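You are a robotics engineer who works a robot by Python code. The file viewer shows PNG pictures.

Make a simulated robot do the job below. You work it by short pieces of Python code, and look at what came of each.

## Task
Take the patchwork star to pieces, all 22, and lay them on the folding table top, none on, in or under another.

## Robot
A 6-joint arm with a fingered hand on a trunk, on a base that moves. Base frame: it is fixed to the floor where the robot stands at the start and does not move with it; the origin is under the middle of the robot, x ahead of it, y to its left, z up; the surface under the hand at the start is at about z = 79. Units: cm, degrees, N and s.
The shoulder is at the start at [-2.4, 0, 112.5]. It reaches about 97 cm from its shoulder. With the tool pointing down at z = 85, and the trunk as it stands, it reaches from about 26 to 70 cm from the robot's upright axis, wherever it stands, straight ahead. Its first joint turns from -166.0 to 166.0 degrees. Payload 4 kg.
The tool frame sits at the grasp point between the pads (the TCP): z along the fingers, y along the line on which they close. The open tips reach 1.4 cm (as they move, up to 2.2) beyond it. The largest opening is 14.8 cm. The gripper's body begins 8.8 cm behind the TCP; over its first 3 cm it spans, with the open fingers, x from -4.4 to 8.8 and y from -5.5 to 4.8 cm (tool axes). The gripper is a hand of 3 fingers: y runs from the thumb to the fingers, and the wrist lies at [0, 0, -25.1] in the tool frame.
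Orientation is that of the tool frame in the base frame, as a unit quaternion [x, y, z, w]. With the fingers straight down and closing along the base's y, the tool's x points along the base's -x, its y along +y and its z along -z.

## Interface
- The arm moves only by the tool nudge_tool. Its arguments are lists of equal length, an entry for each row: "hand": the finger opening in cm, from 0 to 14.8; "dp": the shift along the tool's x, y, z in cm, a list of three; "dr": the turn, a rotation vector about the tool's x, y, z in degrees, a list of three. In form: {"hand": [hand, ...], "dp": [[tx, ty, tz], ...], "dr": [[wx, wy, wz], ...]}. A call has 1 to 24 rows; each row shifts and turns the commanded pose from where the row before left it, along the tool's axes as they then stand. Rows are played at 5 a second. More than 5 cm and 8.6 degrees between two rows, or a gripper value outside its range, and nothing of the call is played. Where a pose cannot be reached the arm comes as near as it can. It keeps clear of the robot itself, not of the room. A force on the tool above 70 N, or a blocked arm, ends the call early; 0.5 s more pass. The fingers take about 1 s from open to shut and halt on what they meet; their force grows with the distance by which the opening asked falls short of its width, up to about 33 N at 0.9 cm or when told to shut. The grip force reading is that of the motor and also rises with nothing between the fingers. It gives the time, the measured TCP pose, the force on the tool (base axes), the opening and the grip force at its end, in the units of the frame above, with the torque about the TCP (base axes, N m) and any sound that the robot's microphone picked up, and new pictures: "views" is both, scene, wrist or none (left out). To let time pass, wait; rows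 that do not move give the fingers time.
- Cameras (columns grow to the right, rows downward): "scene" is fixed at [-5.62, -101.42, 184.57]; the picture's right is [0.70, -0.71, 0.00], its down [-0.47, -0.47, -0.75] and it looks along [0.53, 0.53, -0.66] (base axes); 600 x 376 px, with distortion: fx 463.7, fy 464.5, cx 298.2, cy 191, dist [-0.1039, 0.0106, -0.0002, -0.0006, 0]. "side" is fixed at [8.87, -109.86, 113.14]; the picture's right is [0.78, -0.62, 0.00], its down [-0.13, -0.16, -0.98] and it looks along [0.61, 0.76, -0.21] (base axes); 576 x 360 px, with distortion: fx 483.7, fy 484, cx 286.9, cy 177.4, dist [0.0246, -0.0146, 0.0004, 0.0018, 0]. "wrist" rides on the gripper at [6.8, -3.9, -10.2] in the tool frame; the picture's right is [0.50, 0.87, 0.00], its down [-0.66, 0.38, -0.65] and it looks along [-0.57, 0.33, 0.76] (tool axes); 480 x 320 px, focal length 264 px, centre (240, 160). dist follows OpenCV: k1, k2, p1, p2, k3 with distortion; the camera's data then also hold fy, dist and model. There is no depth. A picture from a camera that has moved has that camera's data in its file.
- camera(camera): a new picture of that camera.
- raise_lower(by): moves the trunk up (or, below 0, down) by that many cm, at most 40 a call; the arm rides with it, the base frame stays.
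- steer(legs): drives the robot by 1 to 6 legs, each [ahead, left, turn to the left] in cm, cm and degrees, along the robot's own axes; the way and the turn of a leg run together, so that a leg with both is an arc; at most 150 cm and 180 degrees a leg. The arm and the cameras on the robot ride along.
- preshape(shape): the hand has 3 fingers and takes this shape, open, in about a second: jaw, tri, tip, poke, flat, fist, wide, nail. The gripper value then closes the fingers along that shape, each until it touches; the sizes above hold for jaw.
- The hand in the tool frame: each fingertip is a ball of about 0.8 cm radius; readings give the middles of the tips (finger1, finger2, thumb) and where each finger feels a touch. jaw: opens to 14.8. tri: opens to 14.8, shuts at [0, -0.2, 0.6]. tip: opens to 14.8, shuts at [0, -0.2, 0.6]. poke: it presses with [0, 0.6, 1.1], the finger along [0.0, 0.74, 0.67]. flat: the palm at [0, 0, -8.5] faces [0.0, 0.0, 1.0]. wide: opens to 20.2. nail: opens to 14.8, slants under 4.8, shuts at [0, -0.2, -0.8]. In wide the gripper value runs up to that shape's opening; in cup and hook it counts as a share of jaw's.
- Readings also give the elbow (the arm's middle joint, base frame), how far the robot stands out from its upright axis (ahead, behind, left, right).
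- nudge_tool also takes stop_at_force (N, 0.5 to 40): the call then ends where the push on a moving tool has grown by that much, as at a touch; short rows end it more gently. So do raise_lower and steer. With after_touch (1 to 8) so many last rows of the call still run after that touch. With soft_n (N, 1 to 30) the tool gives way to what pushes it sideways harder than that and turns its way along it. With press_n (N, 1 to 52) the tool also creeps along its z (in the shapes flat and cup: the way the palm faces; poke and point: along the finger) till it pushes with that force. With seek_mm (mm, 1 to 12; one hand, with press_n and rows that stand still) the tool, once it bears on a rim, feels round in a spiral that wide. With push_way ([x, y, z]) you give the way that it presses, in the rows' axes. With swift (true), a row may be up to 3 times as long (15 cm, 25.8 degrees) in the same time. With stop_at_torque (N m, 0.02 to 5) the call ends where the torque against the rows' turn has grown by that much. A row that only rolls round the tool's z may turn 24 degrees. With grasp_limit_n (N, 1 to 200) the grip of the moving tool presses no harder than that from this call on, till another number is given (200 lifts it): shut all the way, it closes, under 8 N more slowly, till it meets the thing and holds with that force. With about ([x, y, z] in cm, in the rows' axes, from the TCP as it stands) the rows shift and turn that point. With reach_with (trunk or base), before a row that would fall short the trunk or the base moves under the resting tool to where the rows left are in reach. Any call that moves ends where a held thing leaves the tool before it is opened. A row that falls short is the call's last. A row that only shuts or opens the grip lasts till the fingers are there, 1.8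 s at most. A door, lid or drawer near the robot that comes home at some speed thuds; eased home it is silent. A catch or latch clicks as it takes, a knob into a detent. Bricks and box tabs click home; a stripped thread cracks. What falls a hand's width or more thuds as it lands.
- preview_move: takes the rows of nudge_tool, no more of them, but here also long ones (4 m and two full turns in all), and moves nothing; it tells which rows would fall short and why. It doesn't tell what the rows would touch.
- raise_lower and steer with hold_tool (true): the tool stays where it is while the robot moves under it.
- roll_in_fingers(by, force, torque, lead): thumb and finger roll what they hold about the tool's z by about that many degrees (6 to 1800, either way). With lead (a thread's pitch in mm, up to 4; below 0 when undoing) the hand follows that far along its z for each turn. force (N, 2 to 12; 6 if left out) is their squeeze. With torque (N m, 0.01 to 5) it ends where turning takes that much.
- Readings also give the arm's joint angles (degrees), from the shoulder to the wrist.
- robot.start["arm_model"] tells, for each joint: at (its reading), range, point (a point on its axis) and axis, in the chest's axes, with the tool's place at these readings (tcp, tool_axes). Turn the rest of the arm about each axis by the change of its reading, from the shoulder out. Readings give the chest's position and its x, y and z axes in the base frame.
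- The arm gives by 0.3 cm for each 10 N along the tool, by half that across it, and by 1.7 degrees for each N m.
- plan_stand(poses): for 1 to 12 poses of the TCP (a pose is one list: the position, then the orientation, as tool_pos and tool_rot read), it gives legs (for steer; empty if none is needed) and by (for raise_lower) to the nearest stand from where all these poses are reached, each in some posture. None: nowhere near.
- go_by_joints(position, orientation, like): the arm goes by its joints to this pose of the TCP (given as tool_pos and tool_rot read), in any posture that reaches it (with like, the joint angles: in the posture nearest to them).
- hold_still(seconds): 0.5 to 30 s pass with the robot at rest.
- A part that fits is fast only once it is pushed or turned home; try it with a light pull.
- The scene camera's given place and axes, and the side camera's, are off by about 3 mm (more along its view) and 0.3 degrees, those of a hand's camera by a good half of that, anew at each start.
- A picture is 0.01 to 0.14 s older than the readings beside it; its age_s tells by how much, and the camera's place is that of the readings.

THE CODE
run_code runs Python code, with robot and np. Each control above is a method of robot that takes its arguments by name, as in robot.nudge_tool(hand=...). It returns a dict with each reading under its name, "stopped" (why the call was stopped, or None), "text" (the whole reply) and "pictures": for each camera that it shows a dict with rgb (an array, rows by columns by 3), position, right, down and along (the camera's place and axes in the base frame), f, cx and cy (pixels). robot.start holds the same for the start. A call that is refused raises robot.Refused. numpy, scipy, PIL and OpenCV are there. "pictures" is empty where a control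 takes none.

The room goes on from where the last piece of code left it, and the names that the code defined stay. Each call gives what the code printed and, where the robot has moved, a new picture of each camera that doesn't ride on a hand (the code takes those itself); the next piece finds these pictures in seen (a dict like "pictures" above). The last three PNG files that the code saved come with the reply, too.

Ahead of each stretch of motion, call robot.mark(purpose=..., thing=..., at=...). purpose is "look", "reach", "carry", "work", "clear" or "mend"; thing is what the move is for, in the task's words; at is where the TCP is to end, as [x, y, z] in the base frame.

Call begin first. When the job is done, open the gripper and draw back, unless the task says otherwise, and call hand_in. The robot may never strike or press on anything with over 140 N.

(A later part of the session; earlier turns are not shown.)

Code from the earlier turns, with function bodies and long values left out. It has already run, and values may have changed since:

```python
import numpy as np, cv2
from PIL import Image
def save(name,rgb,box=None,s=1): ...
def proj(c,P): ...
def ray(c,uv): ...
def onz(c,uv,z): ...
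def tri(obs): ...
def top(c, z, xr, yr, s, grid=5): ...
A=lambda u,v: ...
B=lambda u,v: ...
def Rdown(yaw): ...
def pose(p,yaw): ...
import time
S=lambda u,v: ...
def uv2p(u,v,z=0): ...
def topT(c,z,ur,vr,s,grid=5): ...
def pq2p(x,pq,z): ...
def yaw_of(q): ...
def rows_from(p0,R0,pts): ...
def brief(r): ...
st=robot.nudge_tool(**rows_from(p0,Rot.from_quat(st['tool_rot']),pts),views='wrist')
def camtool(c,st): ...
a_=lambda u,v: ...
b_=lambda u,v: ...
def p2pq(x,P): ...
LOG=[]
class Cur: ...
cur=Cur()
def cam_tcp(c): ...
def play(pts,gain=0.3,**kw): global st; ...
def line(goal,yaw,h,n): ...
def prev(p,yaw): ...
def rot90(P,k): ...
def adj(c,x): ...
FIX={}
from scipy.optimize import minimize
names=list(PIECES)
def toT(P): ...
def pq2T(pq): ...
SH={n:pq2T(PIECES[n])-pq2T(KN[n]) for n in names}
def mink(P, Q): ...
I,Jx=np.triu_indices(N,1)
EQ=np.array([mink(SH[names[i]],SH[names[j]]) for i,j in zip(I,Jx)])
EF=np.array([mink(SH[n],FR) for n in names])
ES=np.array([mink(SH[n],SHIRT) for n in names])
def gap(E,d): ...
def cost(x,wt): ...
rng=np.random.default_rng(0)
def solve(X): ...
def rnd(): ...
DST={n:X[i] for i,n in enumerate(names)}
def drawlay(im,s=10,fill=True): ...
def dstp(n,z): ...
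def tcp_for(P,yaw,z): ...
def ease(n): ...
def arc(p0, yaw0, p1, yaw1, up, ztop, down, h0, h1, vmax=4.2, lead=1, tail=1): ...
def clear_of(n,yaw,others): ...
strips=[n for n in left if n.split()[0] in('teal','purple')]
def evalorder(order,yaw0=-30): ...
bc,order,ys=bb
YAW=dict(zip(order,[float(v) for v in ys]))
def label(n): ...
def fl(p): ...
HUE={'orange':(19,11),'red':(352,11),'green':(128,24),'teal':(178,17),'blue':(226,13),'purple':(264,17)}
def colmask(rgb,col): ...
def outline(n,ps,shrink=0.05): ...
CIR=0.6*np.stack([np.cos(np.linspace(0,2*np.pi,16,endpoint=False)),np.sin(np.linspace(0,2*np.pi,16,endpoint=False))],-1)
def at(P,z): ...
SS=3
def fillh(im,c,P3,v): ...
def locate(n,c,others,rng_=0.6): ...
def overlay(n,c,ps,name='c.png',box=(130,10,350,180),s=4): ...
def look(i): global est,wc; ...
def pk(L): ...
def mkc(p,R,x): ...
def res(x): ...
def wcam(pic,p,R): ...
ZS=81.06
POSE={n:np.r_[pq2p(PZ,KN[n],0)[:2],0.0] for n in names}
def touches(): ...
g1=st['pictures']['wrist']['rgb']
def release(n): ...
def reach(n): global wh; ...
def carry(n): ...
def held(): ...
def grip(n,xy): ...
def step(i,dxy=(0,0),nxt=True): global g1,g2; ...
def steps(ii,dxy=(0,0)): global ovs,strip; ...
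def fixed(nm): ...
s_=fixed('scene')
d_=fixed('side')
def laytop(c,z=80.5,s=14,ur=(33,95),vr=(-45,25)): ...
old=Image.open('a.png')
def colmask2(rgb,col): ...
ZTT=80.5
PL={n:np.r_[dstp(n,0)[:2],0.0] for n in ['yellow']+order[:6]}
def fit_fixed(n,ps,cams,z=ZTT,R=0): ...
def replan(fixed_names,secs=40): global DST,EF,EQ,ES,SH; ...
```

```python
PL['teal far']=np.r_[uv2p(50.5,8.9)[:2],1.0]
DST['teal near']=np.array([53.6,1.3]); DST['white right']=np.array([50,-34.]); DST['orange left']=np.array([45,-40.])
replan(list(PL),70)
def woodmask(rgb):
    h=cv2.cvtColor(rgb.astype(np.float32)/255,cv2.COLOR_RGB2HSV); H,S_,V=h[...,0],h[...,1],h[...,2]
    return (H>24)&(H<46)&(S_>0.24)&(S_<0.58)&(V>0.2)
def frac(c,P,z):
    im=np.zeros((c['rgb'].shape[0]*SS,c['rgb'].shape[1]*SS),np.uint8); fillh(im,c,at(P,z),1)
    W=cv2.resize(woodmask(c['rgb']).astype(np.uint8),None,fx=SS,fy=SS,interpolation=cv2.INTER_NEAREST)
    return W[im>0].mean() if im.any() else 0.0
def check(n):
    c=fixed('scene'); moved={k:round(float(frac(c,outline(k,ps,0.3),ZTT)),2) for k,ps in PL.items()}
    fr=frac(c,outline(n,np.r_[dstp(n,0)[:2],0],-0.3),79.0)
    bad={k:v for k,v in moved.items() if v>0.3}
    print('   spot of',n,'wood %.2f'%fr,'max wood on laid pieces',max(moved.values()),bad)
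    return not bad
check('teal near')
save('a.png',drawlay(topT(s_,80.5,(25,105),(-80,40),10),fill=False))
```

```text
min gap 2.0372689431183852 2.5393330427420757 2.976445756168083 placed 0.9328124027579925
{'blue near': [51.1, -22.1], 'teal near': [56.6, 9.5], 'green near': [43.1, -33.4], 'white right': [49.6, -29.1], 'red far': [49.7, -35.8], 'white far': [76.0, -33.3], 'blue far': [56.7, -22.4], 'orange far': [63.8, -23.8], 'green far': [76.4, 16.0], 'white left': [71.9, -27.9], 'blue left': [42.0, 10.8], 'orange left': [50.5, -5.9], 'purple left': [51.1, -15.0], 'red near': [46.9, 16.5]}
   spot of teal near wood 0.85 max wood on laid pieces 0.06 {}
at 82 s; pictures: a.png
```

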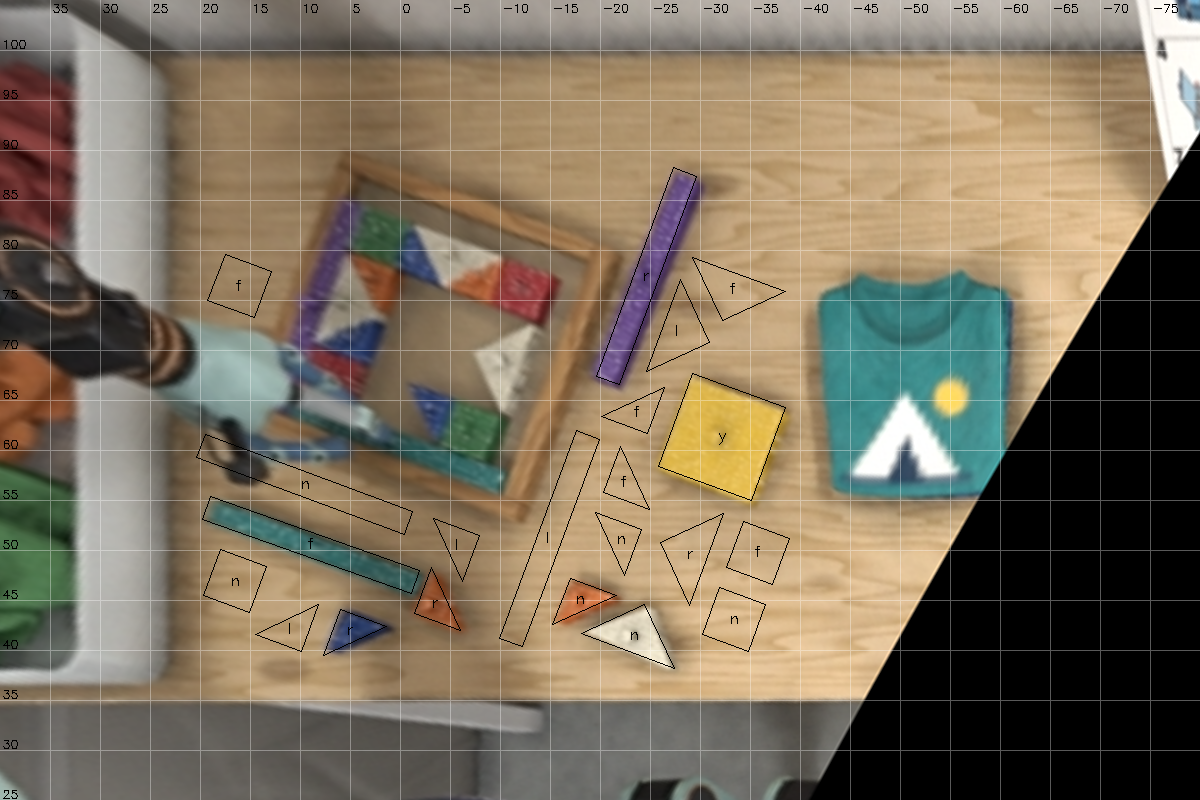

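```python
def step(i,dxy=(0,0),nxt=True):
    global g1,g2
    n=order[i]
    ok=grip(n,est[:2]+np.array(dxy)); g1=st['pictures']['wrist']['rgb']
    if not ok: save('a.png',g1,None,2); print('GRIP NOT OK'); return False
    if not check(n): print('TABLE CHANGED; holding',n); return False
    return finish(i)
def finish(i):
    n=order[i]
    ok=carry(n); g2=st['pictures']['wrist']['rgb']; strip.append(np.hstack([g1,g2]))
    if not ok or st['ft_force'][2]>9: print('CARRY NOT OK'); return False
    release(n); PL[n]=np.r_[dstp(n,0)[:2],0.0]
    if i+1<len(order):
        reach(order[i+1]); look(i+1); ovs.append(np.array(Image.open('c.png').resize((550,425))))
        return check(order[i+1]) and np.linalg.norm((est-POSE[order[i+1]])[:2])<0.42 and abs(est[2])<5
    return True
def tabletop():
    c=fixed('scene'); save('a.png',laytop(c,s=11))
steps([6,7],(0.04,0)); tabletop()
```

```text
t 83.8 pos [57.88, -16.63, 82.35] yaw -25.2 q [0.218, 0.976, -0.002, 0.001] F [-0.7, 0.2, 5.9] T [-0.03, 0.05, 0.01] w 1.14 gf 5.1 stop None
   dev [-0.07  0.01  0.12] [0.03 0.07 0.18] tips [[1.04, 0.58, 0.65], [-1.56, 0.97, 0.65], [0.04, -1.35, 0.6]]
   touch [[0.57, 0.91, 1.46], [-1.17, 0.76, 1.32], [0.0, -1.27, 1.39]]
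   spot of teal near wood 0.89 max wood on laid pieces 0.06 {}
t 86.9 pos [57.11, -6.05, 81.89] yaw -25.2 q [0.218, 0.976, 0.002, 0.001] F [0.3, 1.0, -0.2] T [-0.01, 0.03, -0.01] w 1.1 gf 7.6 stop None
   dev [0.03 0.03 0.09] [-0.14  0.08  0.04] tips [[0.79, 0.43, 0.51], [-1.28, 0.69, 0.54], [-0.02, -1.15, 0.49]]
   touch [[0.33, 0.23, 0.55], [-0.83, 0.4, 0.58], [-0.11, -0.7, 0.75]] []
t 87.8 pos [57.12, -6.11, 82.36] yaw -25.2 q [0.218, 0.976, 0.003, 0.002] F [0.0, -1.1, -0.8] T [0.0, 0.01, -0.02] w 2.73 gf 0.1 stop None
   dev [ 0.05 -0.04  0.1 ] None tips [[1.73, 0.95, 0.46], [-1.96, 1.07, 0.49], [-0.02, -2.04, 0.65]]
t 90.8 pos [74.63, -27.04, 85.73] yaw -25.2 q [0.218, 0.976, 0.003, 0.001] F [0.1, 0.8, 0.5] T [0.0, 0.03, 0.01] w 2.84 gf 0.0 stop None
   dev [ 0.02  0.01 -0.07] [ 0.   -0.14 -0.1 ] tips [[1.82, 1.08, 0.59], [-1.93, 1.12, 0.55], [0.07, -2.07, 0.47]]
white far shift [ 0.11 -0.1   0.  ]
   spot of white far wood 1.00 max wood on laid pieces 0.06 {}
t 93.1 pos [74.84, -27.09, 82.44] yaw -25.2 q [0.218, 0.976, 0.002, 0.002] F [-0.7, 0.2, 3.2] T [-0.08, 0.08, 0.03] w 0.8 gf 8.1 stop None
   dev [0.12 0.06 0.21] [-0.05  0.01  0.3 ] tips [[0.86, 0.52, 0.55], [-1.18, 0.72, 0.58], [-0.02, -1.36, 0.6]]
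   touch [[0.58, 0.35, 0.78], [-0.65, 0.2, 0.66], [0.08, -1.14, 1.05]]
GRIP NOT OK
halt after 7
at 93 s; pictures: scene, side, b.png, c.png, a.png
```

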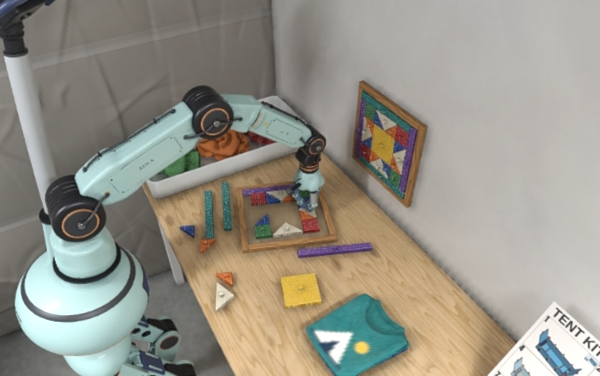

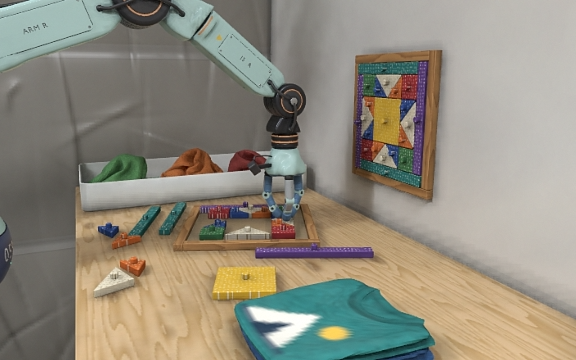

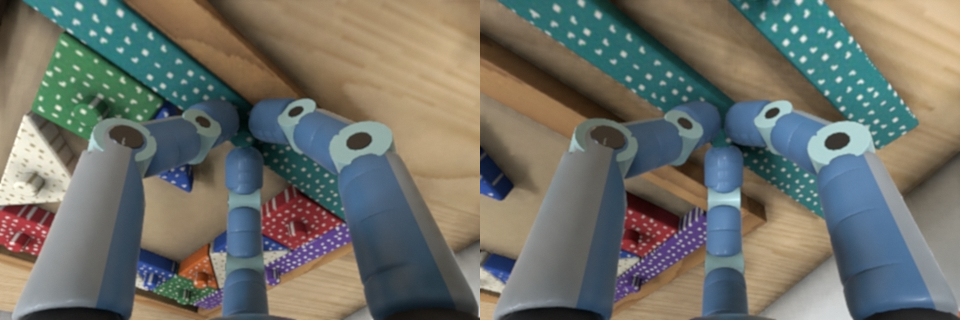

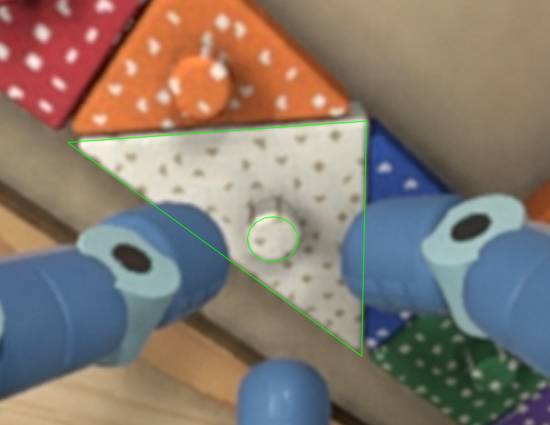

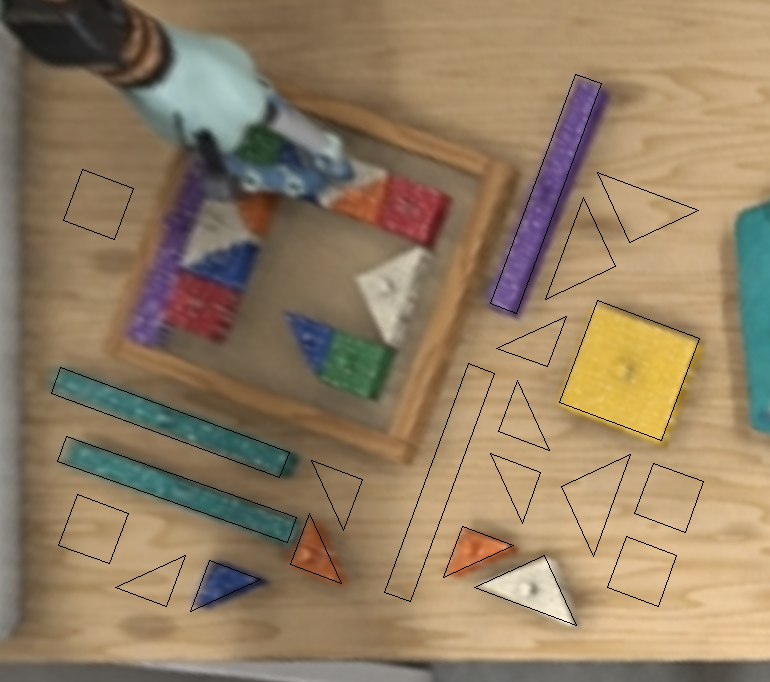

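```python
ZG=82.26
def held():
    t=touches()
    return 0.6<st['grip_width']<2.1 and st['grasp_force']>4.5 and t is not None and all(k is not None for k in t) and not st['stopped']
strip=[]; ovs=[]
if finish(7) and step(8): step(9)
save('b.png',np.vstack(strip),None,0.8); save('c.png',np.hstack(ovs),None,0.8); tabletop()
```

```text
t 97.3 pos [64.34, -52.74, 81.92] yaw -24.8 q [0.215, 0.977, -0.002, 0.0] F [-0.3, -0.1, 0.6] T [-0.05, 0.01, -0.05] w 0.87 gf 8.2 stop None
   dev [ 0.16 -0.11  0.12] [0.22 0.08 0.1 ] tips [[0.86, 0.52, 0.55], [-1.18, 0.72, 0.58], [0.03, -1.23, 0.59]]
   touch [[0.38, 0.41, 0.6], [-0.79, 0.32, 0.52], [-0.09, -0.75, 0.76]] []
t 98.2 pos [64.43, -52.63, 82.35] yaw -24.8 q [0.215, 0.977, -0.002, 0.0] F [0.0, 0.4, 0.5] T [-0.05, 0.01, -0.01] w 2.8 gf 0.0 stop None
   dev [ 0.22 -0.    0.08] None tips [[1.75, 0.99, 0.52], [-1.89, 1.1, 0.41], [0.08, -2.23, 0.58]]
t 100.7 pos [69.79, -32.49, 85.9] yaw -24.8 q [0.215, 0.977, -0.002, 0.0] F [0.7, 0.0, 0.4] T [-0.03, 0.03, 0.0] w 2.85 gf 0.2 stop None
   dev [0.21 0.07 0.1 ] [ 0.1  -0.01  0.07] tips [[1.84, 1.15, 0.52], [-1.87, 1.1, 0.59], [0.08, -2.23, 0.58]]
red far shift [ 0.12 -0.06 -0.72]
   spot of red far wood 1.00 max wood on laid pieces 0.06 {}
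t 103.1 pos [69.77, -32.63, 82.49] yaw -24.8 q [0.215, 0.977, -0.003, 0.001] F [-0.1, -1.9, 5.2] T [-0.08, 0.0, 0.0] w 1.03 gf 8.1 stop None
   dev [ 0.07 -0.02  0.23] [-0.13 -0.05  0.06] tips [[0.96, 0.53, 0.48], [-1.0, 0.64, 0.5], [-0.05, -1.37, 0.59]]
   touch [[0.47, 0.27, 0.64], [-0.67, 0.36, 0.8], [0.02, -0.97, 0.95]]
   spot of red far wood 1.00 max wood on laid pieces 0.06 {}
t 107.7 pos [38.22, -47.89, 81.93] yaw -24.8 q [0.215, 0.977, 0.001, -0.003] F [-0.4, 0.4, 3.6] T [-0.06, 0.03, -0.01] w 0.97 gf 7.7 stop None
   dev [ 0.04 -0.01  0.13] [-0.07 -0.05 -0.05] tips [[0.96, 0.53, 0.48], [-1.06, 0.69, 0.5], [-0.05, -1.37, 0.59]]
   touch [[0.4, 0.3, 0.64], [-0.68, 0.21, 0.58], [-0.14, -0.96, 0.82]] []
t 108.6 pos [38.15, -47.83, 82.2] yaw -24.8 q [0.215, 0.977, 0.001, -0.003] F [-0.5, -0.6, 0.1] T [0.01, -0.01, 0.01] w 2.51 gf 0.0 stop None
   dev [-0.03  0.05 -0.06] None tips [[1.74, 1.05, 0.56], [-1.8, 1.03, 0.58], [-0.11, -2.08, 0.58]]
t 112.7 pos [75.13, -23.39, 85.78] yaw -25.0 q [0.216, 0.976, 0.0, 0.0] F [-1.1, 0.4, -0.4] T [0.02, -0.04, 0.01] w 2.63 gf 0.0 stop None
   dev [-0.09  0.03 -0.02] [-0.07  0.03  0.08] tips [[1.93, 1.1, 0.54], [-1.83, 1.07, 0.6], [-0.01, -2.23, 0.57]]
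blue far shift [ 0.27  0.03 -2.88]
   spot of blue far wood 1.00 max wood on laid pieces 0.06 {}
t 115.3 pos [75.48, -23.57, 82.43] yaw -24.8 q [0.215, 0.977, 0.001, 0.003] F [0.6, -1.4, 3.1] T [-0.05, 0.04, 0.02] w 1.07 gf 7.9 stop None
   dev [-0.01 -0.18  0.17] [-0.12 -0.01  0.17] tips [[0.98, 0.65, 0.55], [-1.01, 0.62, 0.46], [-0.01, -1.33, 0.55]]
   touch [[0.52, 0.34, 0.63], [-0.45, 0.28, 0.62], [0.35, -1.22, 1.16]]
   spot of blue far wood 1.00 max wood on laid pieces 0.06 {}
t 119.5 pos [48.44, -36.79, 81.99] yaw -25.3 q [0.219, 0.976, 0.001, -0.002] F [0.5, -0.7, 3.3] T [-0.02, -0.01, 0.03] w 0.89 gf 8.1 stop None
   dev [-0.11  0.08  0.19] [-0.2   0.03  0.04] tips [[0.98, 0.65, 0.55], [-1.15, 0.51, 0.63], [-0.11, -1.21, 0.62]]
   touch [[0.53, 0.39, 0.62], [-0.53, 0.26, 0.61], [0.05, -0.8, 0.88]] []
t 120.4 pos [48.33, -36.77, 82.35] yaw -25.3 q [0.219, 0.976, 0.001, -0.002] F [0.1, -0.5, 0.2] T [-0.03, -0.02, -0.03] w 2.76 gf 0.0 stop None
   dev [-0.2   0.09  0.08] None tips [[1.66, 1.13, 0.49], [-1.78, 1.05, 0.54], [-0.03, -2.09, 0.59]]
t 123.7 pos [72.84, -15.49, 85.76] yaw -24.8 q [0.215, 0.977, 0.0, -0.004] F [0.3, 0.6, 0.3] T [-0.01, 0.05, -0.05] w 2.72 gf 0.1 stop None
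   dev [ 0.03  0.06 -0.04] [ 0.16  0.21 -0.19] tips [[1.88, 1.12, 0.56], [-1.84, 0.95, 0.67], [0.01, -2.21, 0.6]]
white left shift [ 0.17  0.07 -0.36]
   spot of white left wood 1.00 max wood on laid pieces 0.06 {}
at 124 s; pictures: scene, side, b.png, c.png, a.png
```

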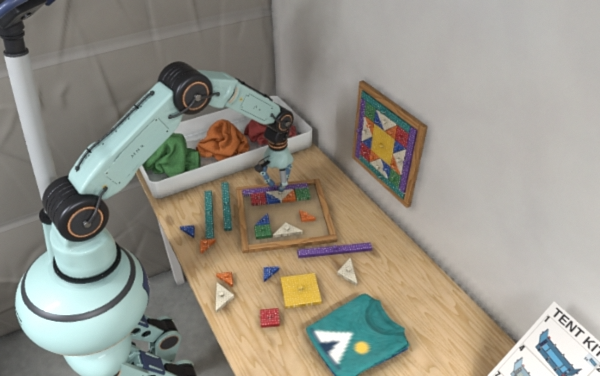

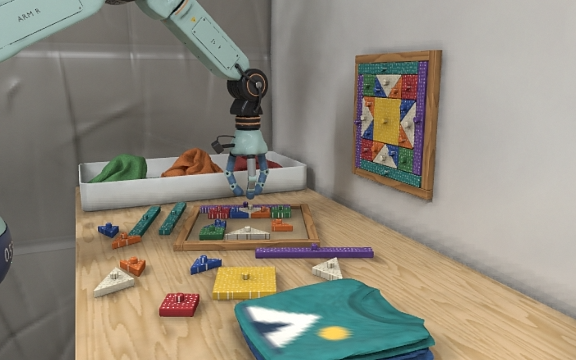

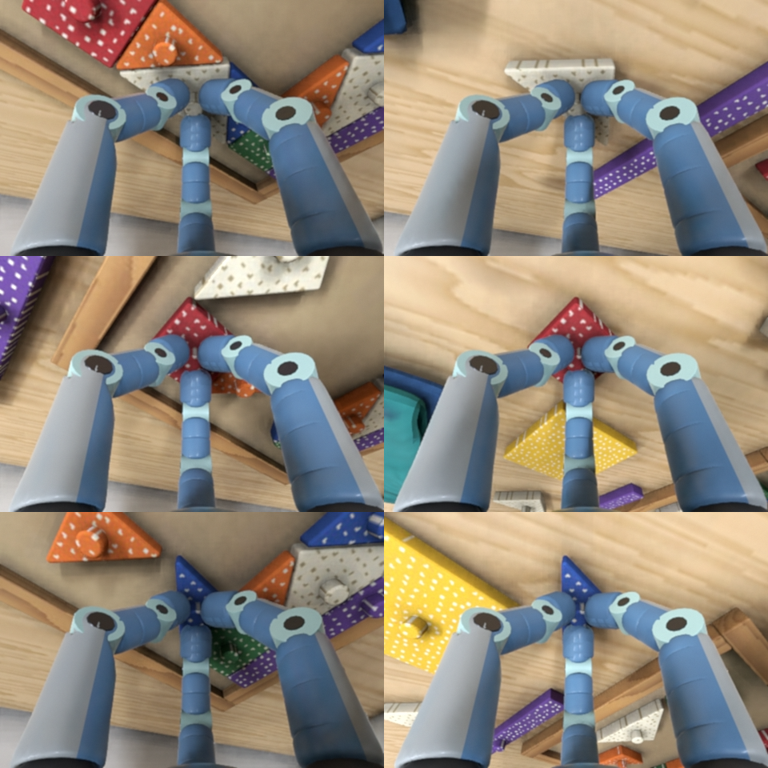

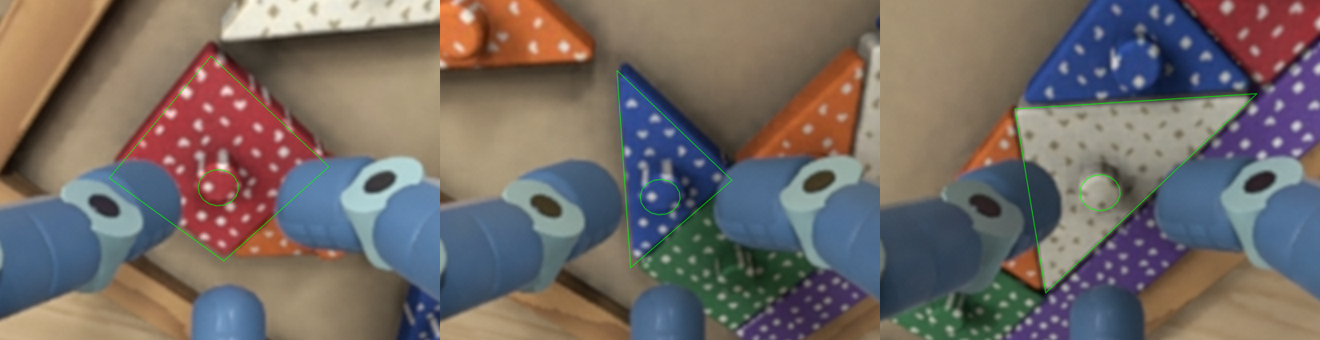

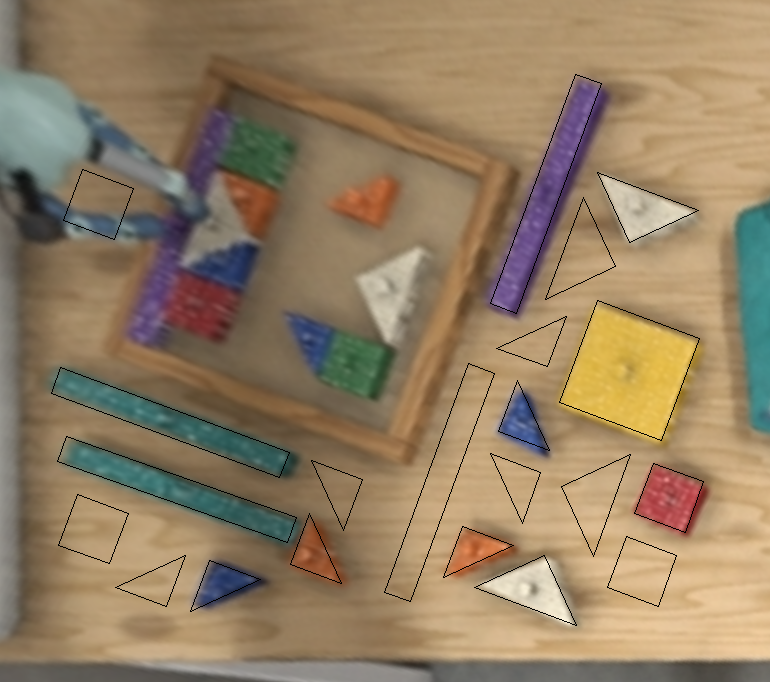

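```python
ZP=81.83
def run(ii,dxy=(0,0)):
    global strip,ovs
    strip=[]; ovs=[]
    for k,i in enumerate(ii):
        if not step(i,dxy if k==0 else (0,0)): print('halt after',i); break
    if strip: save('b.png',np.vstack(strip),None,0.8)
    if ovs: save('c.png',np.hstack(ovs),None,0.8)
    tabletop()
run([10,11,12])
```

```text
t 126.0 pos [72.81, -15.36, 82.63] yaw -24.8 q [0.215, 0.977, 0.001, -0.001] F [-1.2, 0.3, 6.8] T [0.07, 0.04, 0.0] w 1.0 gf 6.6 stop None
   dev [-0.17  0.12  0.37] [-0.12  0.01  0.2 ] tips [[0.96, 0.48, 0.62], [-1.23, 0.72, 0.64], [-0.04, -1.53, 0.57]]
   touch [[0.7, 0.57, 1.46], [-0.85, 0.49, 1.22], [-0.14, -0.87, 0.72]]
   spot of white left wood 1.00 max wood on laid pieces 0.06 {}
t 130.4 pos [61.65, -46.25, 81.96] yaw -25.3 q [0.219, 0.976, -0.001, 0.004] F [0.0, -0.1, 3.8] T [-0.02, 0.02, -0.03] w 0.7 gf 8.2 stop None
   dev [ 0.   -0.04  0.13] [-0.1  -0.14  0.14] tips [[0.86, 0.57, 0.59], [-1.13, 0.69, 0.65], [-0.03, -1.16, 0.57]]
   touch [[0.42, 0.25, 0.59], [-0.73, 0.36, 0.69], [-0.01, -0.79, 0.9]] []
t 131.3 pos [61.65, -46.29, 82.27] yaw -24.8 q [0.215, 0.977, 0.001, 0.0] F [-0.2, 0.1, 0.0] T [-0.01, 0.0, -0.05] w 2.73 gf 0.0 stop None
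   dev [ 0.01 -0.06 -0.03] None tips [[1.68, 0.94, 0.53], [-1.93, 1.08, 0.65], [-0.04, -2.12, 0.55]]
t 133.8 pos [71.36, -28.6, 85.72] yaw -40.0 q [0.342, 0.94, -0.001, 0.0] F [-0.1, 0.1, 0.2] T [0.02, 0.01, 0.04] w 2.7 gf 0.1 stop None
   dev [-0.01  0.16 -0.08] [-0.04  0.06 -0.19] tips [[1.91, 1.11, 0.45], [-1.93, 1.08, 0.65], [0.02, -2.25, 0.58]]
orange far shift [ 0.24 -0.12 -1.44]
   spot of orange far wood 1.00 max wood on laid pieces 0.06 {}
t 136.2 pos [71.61, -28.82, 82.46] yaw -40.0 q [0.342, 0.94, 0.0, 0.001] F [0.6, 0.0, 3.8] T [-0.01, -0.05, -0.03] w 1.06 gf 5.8 stop None
   dev [0.   0.06 0.2 ] [-0.02 -0.03  0.25] tips [[1.01, 0.56, 0.47], [-1.07, 0.76, 0.58], [0.03, -1.27, 0.46]]
   touch [[0.52, 0.27, 0.63], [-1.08, 0.14, 1.29], [-0.03, -0.94, 0.81]]
   spot of orange far wood 1.00 max wood on laid pieces 0.06 {}
t 139.6 pos [54.94, -40.17, 81.8] yaw -40.0 q [0.342, 0.94, 0.0, 0.0] F [0.4, -0.4, 0.5] T [0.01, -0.03, -0.03] w 1.05 gf 5.7 stop None
   dev [-0.03 -0.05 -0.03] [-0.07 -0.03  0.04] tips [[1.01, 0.56, 0.47], [-1.0, 0.68, 0.56], [0.0, -1.29, 0.57]]
   touch [[0.55, 0.31, 0.61], [-0.61, 0.28, 0.6], [-0.17, -0.69, 0.64]] []
t 141.0 pos [54.91, -40.11, 82.34] yaw -40.0 q [0.342, 0.94, 0.0, 0.0] F [0.3, -0.3, -0.3] T [-0.02, 0.02, 0.01] w 2.74 gf 0.0 stop None
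   dev [-0.05  0.01  0.06] None tips [[1.86, 1.04, 0.64], [-1.84, 1.16, 0.62], [-0.04, -2.06, 0.58]]
t 144.1 pos [78.35, -20.65, 85.9] yaw -40.0 q [0.342, 0.94, -0.001, -0.001] F [-0.7, -0.8, -0.9] T [-0.01, 0.0, 0.03] w 2.78 gf 0.0 stop None
   dev [ 0.01 -0.05  0.1 ] [-0.14  0.02  0.07] tips [[1.83, 1.03, 0.57], [-1.92, 1.07, 0.56], [-0.04, -2.06, 0.58]]
green far shift [ 0.31  0.4  -0.72]
   spot of green far wood 1.00 max wood on laid pieces 0.06 {}
halt after 11
at 144 s; pictures: scene, side, b.png, c.png, a.png
```

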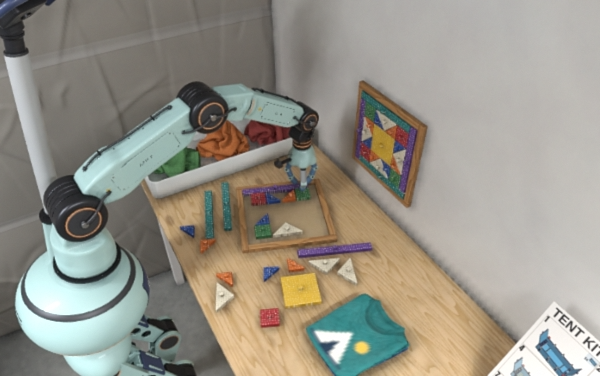

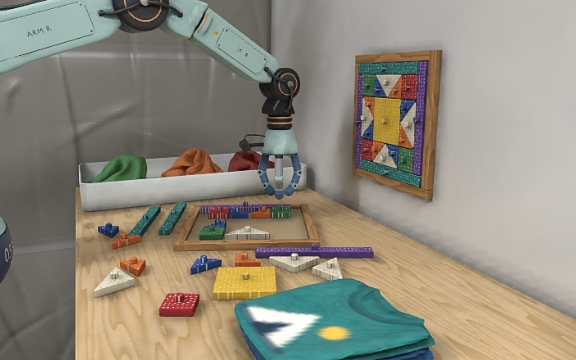

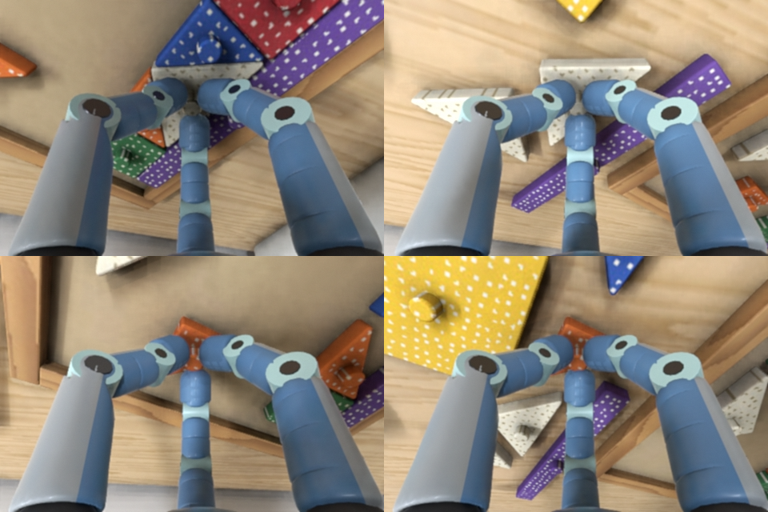

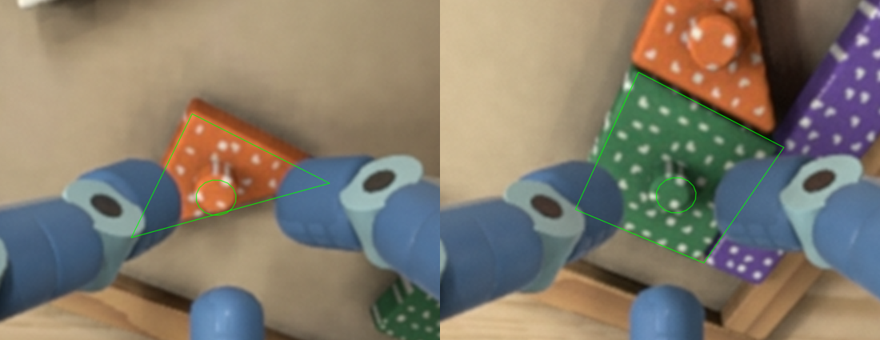

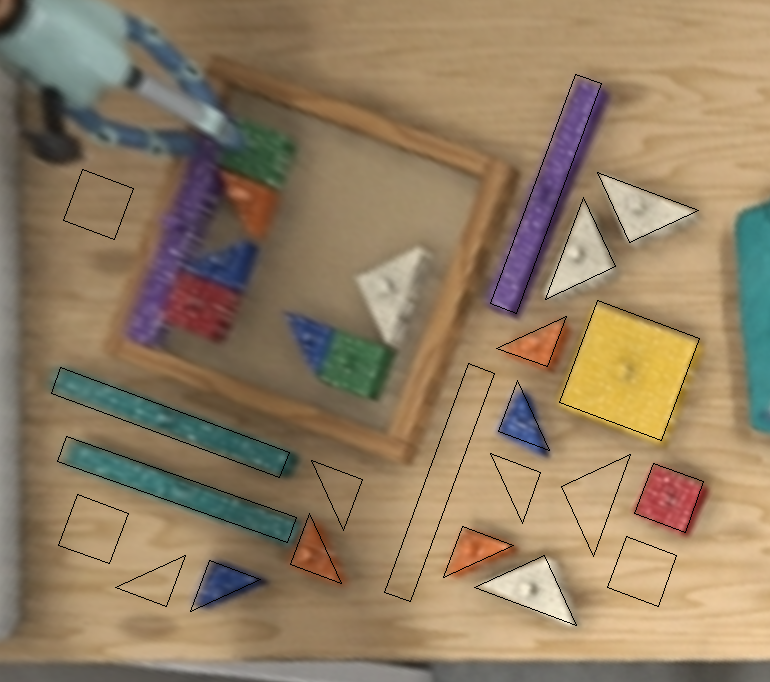

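```python
run([12,13,14],(-0.04,-0.08))
```

```text
t 146.2 pos [78.75, -20.29, 82.53] yaw -40.0 q [0.342, 0.94, 0.0, 0.001] F [-0.8, 1.2, 6.6] T [0.02, 0.02, 0.02] w 0.97 gf 3.3 stop None
   dev [ 0.14 -0.01  0.27] [-0.01  0.06  0.3 ] tips [[0.88, 0.51, 0.72], [-1.17, 0.62, 0.6], [0.04, -1.55, 0.56]]
   touch [[0.72, 0.33, 1.39], [-0.64, 0.18, 0.65], [0.02, -1.32, 1.1]]
GRIP NOT OK
halt after 12
at 146 s; pictures: scene, side, a.png
```

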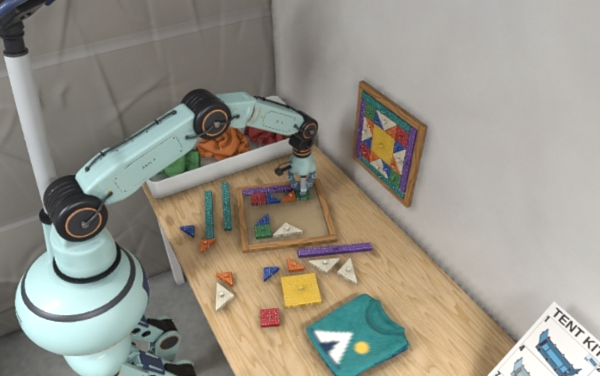

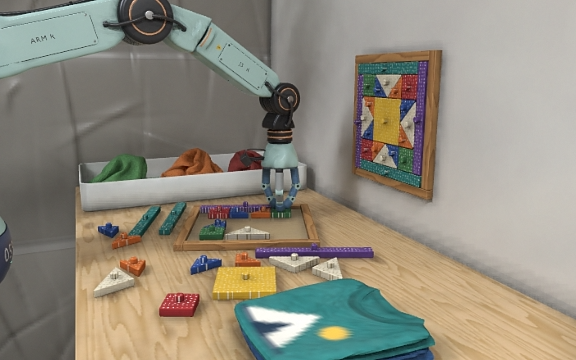

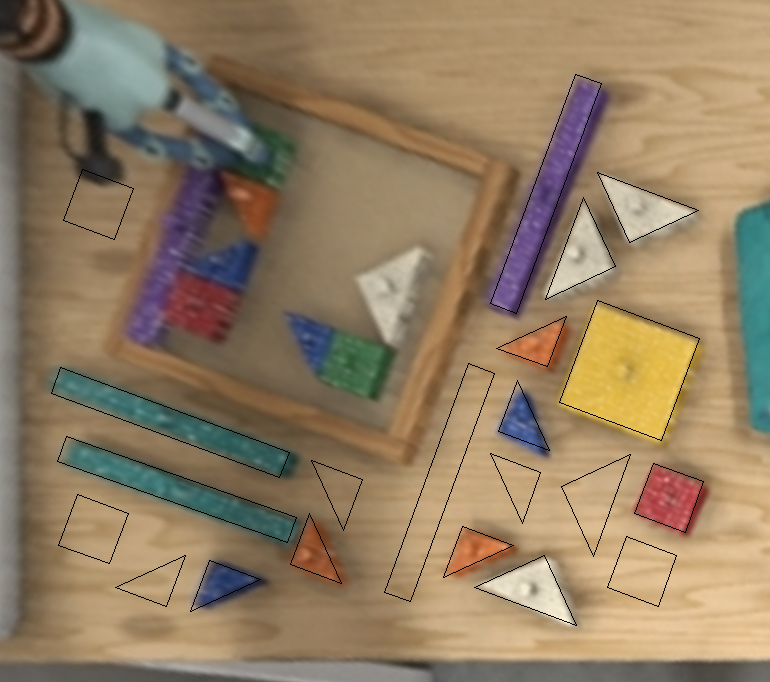

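```python
def ease_up(n):
    p=cur.p+[0,0,0.13]
    play([(p,YAW[n],0),(p,YAW[n],0)],gain=0.0,views='wrist'); print('   touch',touches()); return held()
def step(i,dxy=(0,0),nxt=True):
    global g1,g2
    n=order[i]
    ok=grip(n,est[:2]+np.array(dxy))
    if not ok and st['ft_force'][2]>3.5 and not st['stopped']: ok=ease_up(n)
    g1=st['pictures']['wrist']['rgb']
    if not ok: save('c.png',g1,None,2); print('GRIP NOT OK'); return False
    if not check(n): print('TABLE CHANGED; holding',n); return False
    return finish(i)
strip=[]; ovs=[]; ZG=82.29
if ease_up(order[12]):
    g1=st['pictures']['wrist']['rgb']
    if finish(12) and step(13): step(14)
if strip: save('b.png',np.vstack(strip),None,0.8)
if ovs: save('c.png',np.hstack(ovs),None,0.8)
tabletop()
```

```text
t 146.9 pos [78.61, -20.24, 82.45] yaw -40.0 q [0.342, 0.94, 0.0, 0.001] F [0.4, -0.3, 2.2] T [-0.03, -0.03, 0.0] w 0.98 gf 8.1 stop None
   dev [-0.01  0.04  0.02] [-0.    0.02 -0.06] tips [[0.72, 0.44, 0.49], [-1.11, 0.63, 0.59], [0.01, -1.39, 0.56]]
   touch [[0.32, 0.05, 0.57], [-0.66, 0.33, 0.8], [-0.08, -0.91, 0.6]]
t 150.0 pos [77.84, -5.37, 82.09] yaw -40.0 q [0.342, 0.94, 0.0, 0.0] F [-1.5, -0.2, 3.2] T [-0.01, -0.01, -0.02] w 0.91 gf 8.1 stop None
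   dev [-0.12 -0.16  0.26] [-0.12 -0.14  0.04] tips [[0.83, 0.31, 0.47], [-1.07, 0.52, 0.61], [-0.01, -1.49, 0.57]]
   touch [[0.26, 0.11, 0.64], [-0.71, 0.16, 0.7], [-0.08, -0.91, 0.69]] []
t 151.5 pos [77.89, -5.38, 82.24] yaw -40.0 q [0.342, 0.94, -0.001, 0.0] F [-0.7, 0.8, 0.5] T [0.01, 0.01, 0.03] w 2.91 gf 0.1 stop None
   dev [-0.05 -0.14 -0.06] None tips [[1.76, 1.1, 0.51], [-1.86, 1.2, 0.59], [0.0, -2.38, 0.59]]
t 153.3 pos [73.73, -12.62, 85.88] yaw -40.0 q [0.342, 0.94, 0.002, 0.0] F [0.2, 0.1, -0.5] T [-0.02, -0.02, -0.02] w 2.81 gf 0.0 stop None
   dev [ 0.19 -0.11  0.08] [-0.1  -0.02 -0.1 ] tips [[1.76, 1.1, 0.51], [-1.72, 1.11, 0.58], [-0.03, -2.18, 0.56]]
purple left shift [-0.15  0.52  0.3 ]
   spot of purple left wood 1.00 max wood on laid pieces 0.06 {}
at 153 s; pictures: scene, side, b.png, c.png, a.png
```

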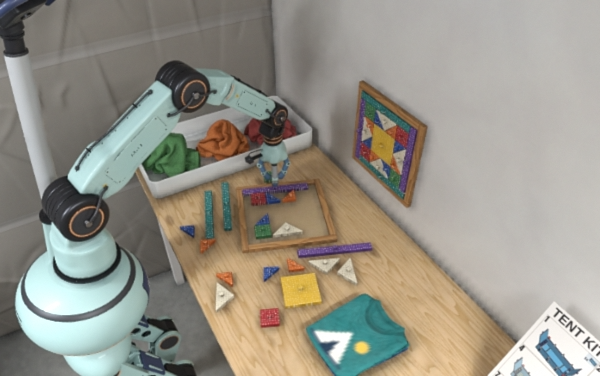

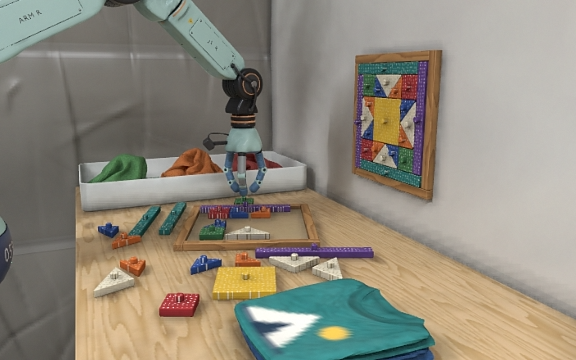

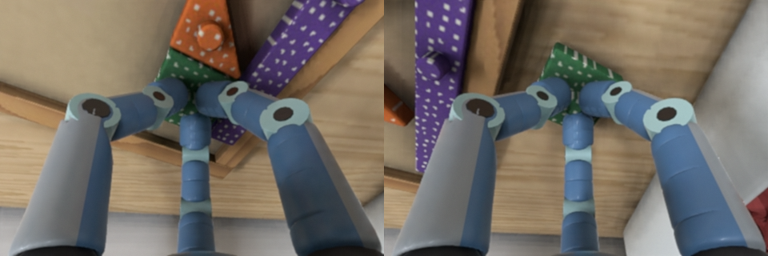

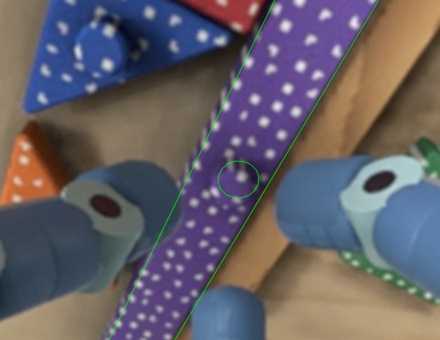

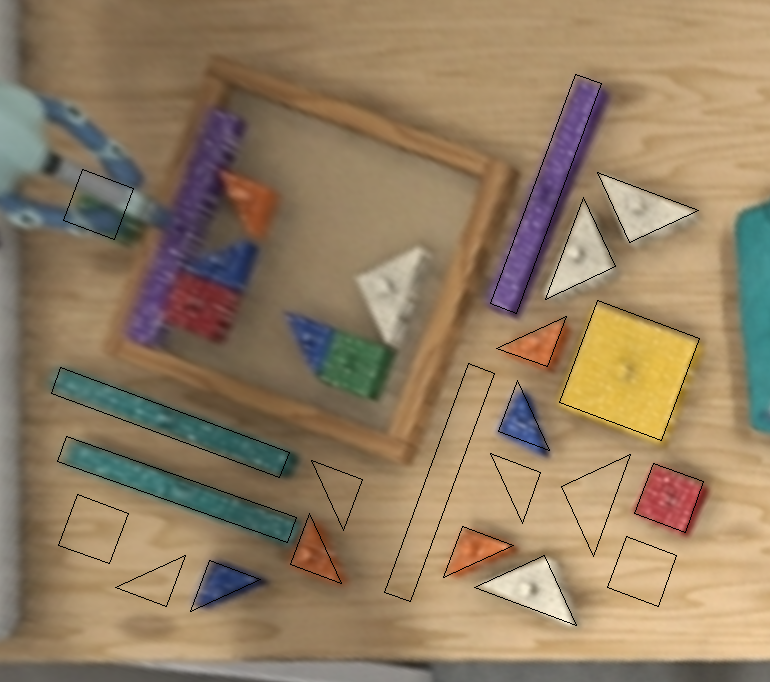

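```python
overlay(order[13],wc,est,'c.png',(195,55,295,145),10)
save('b.png',wc['rgb'],(195,55,295,145),10)
im=cv2.resize(wc['rgb'],None,fx=2,fy=2,interpolation=cv2.INTER_CUBIC)
cv2.polylines(im,[np.round(((proj(wc,at(outline(order[13],est),ZS))+0.5)*2-0.5)*8).astype(np.int32)],True,(0,255,0),1,cv2.LINE_AA,3); save('a.png',im)
```

```text
at 153 s; pictures: c.png, b.png, a.png
```

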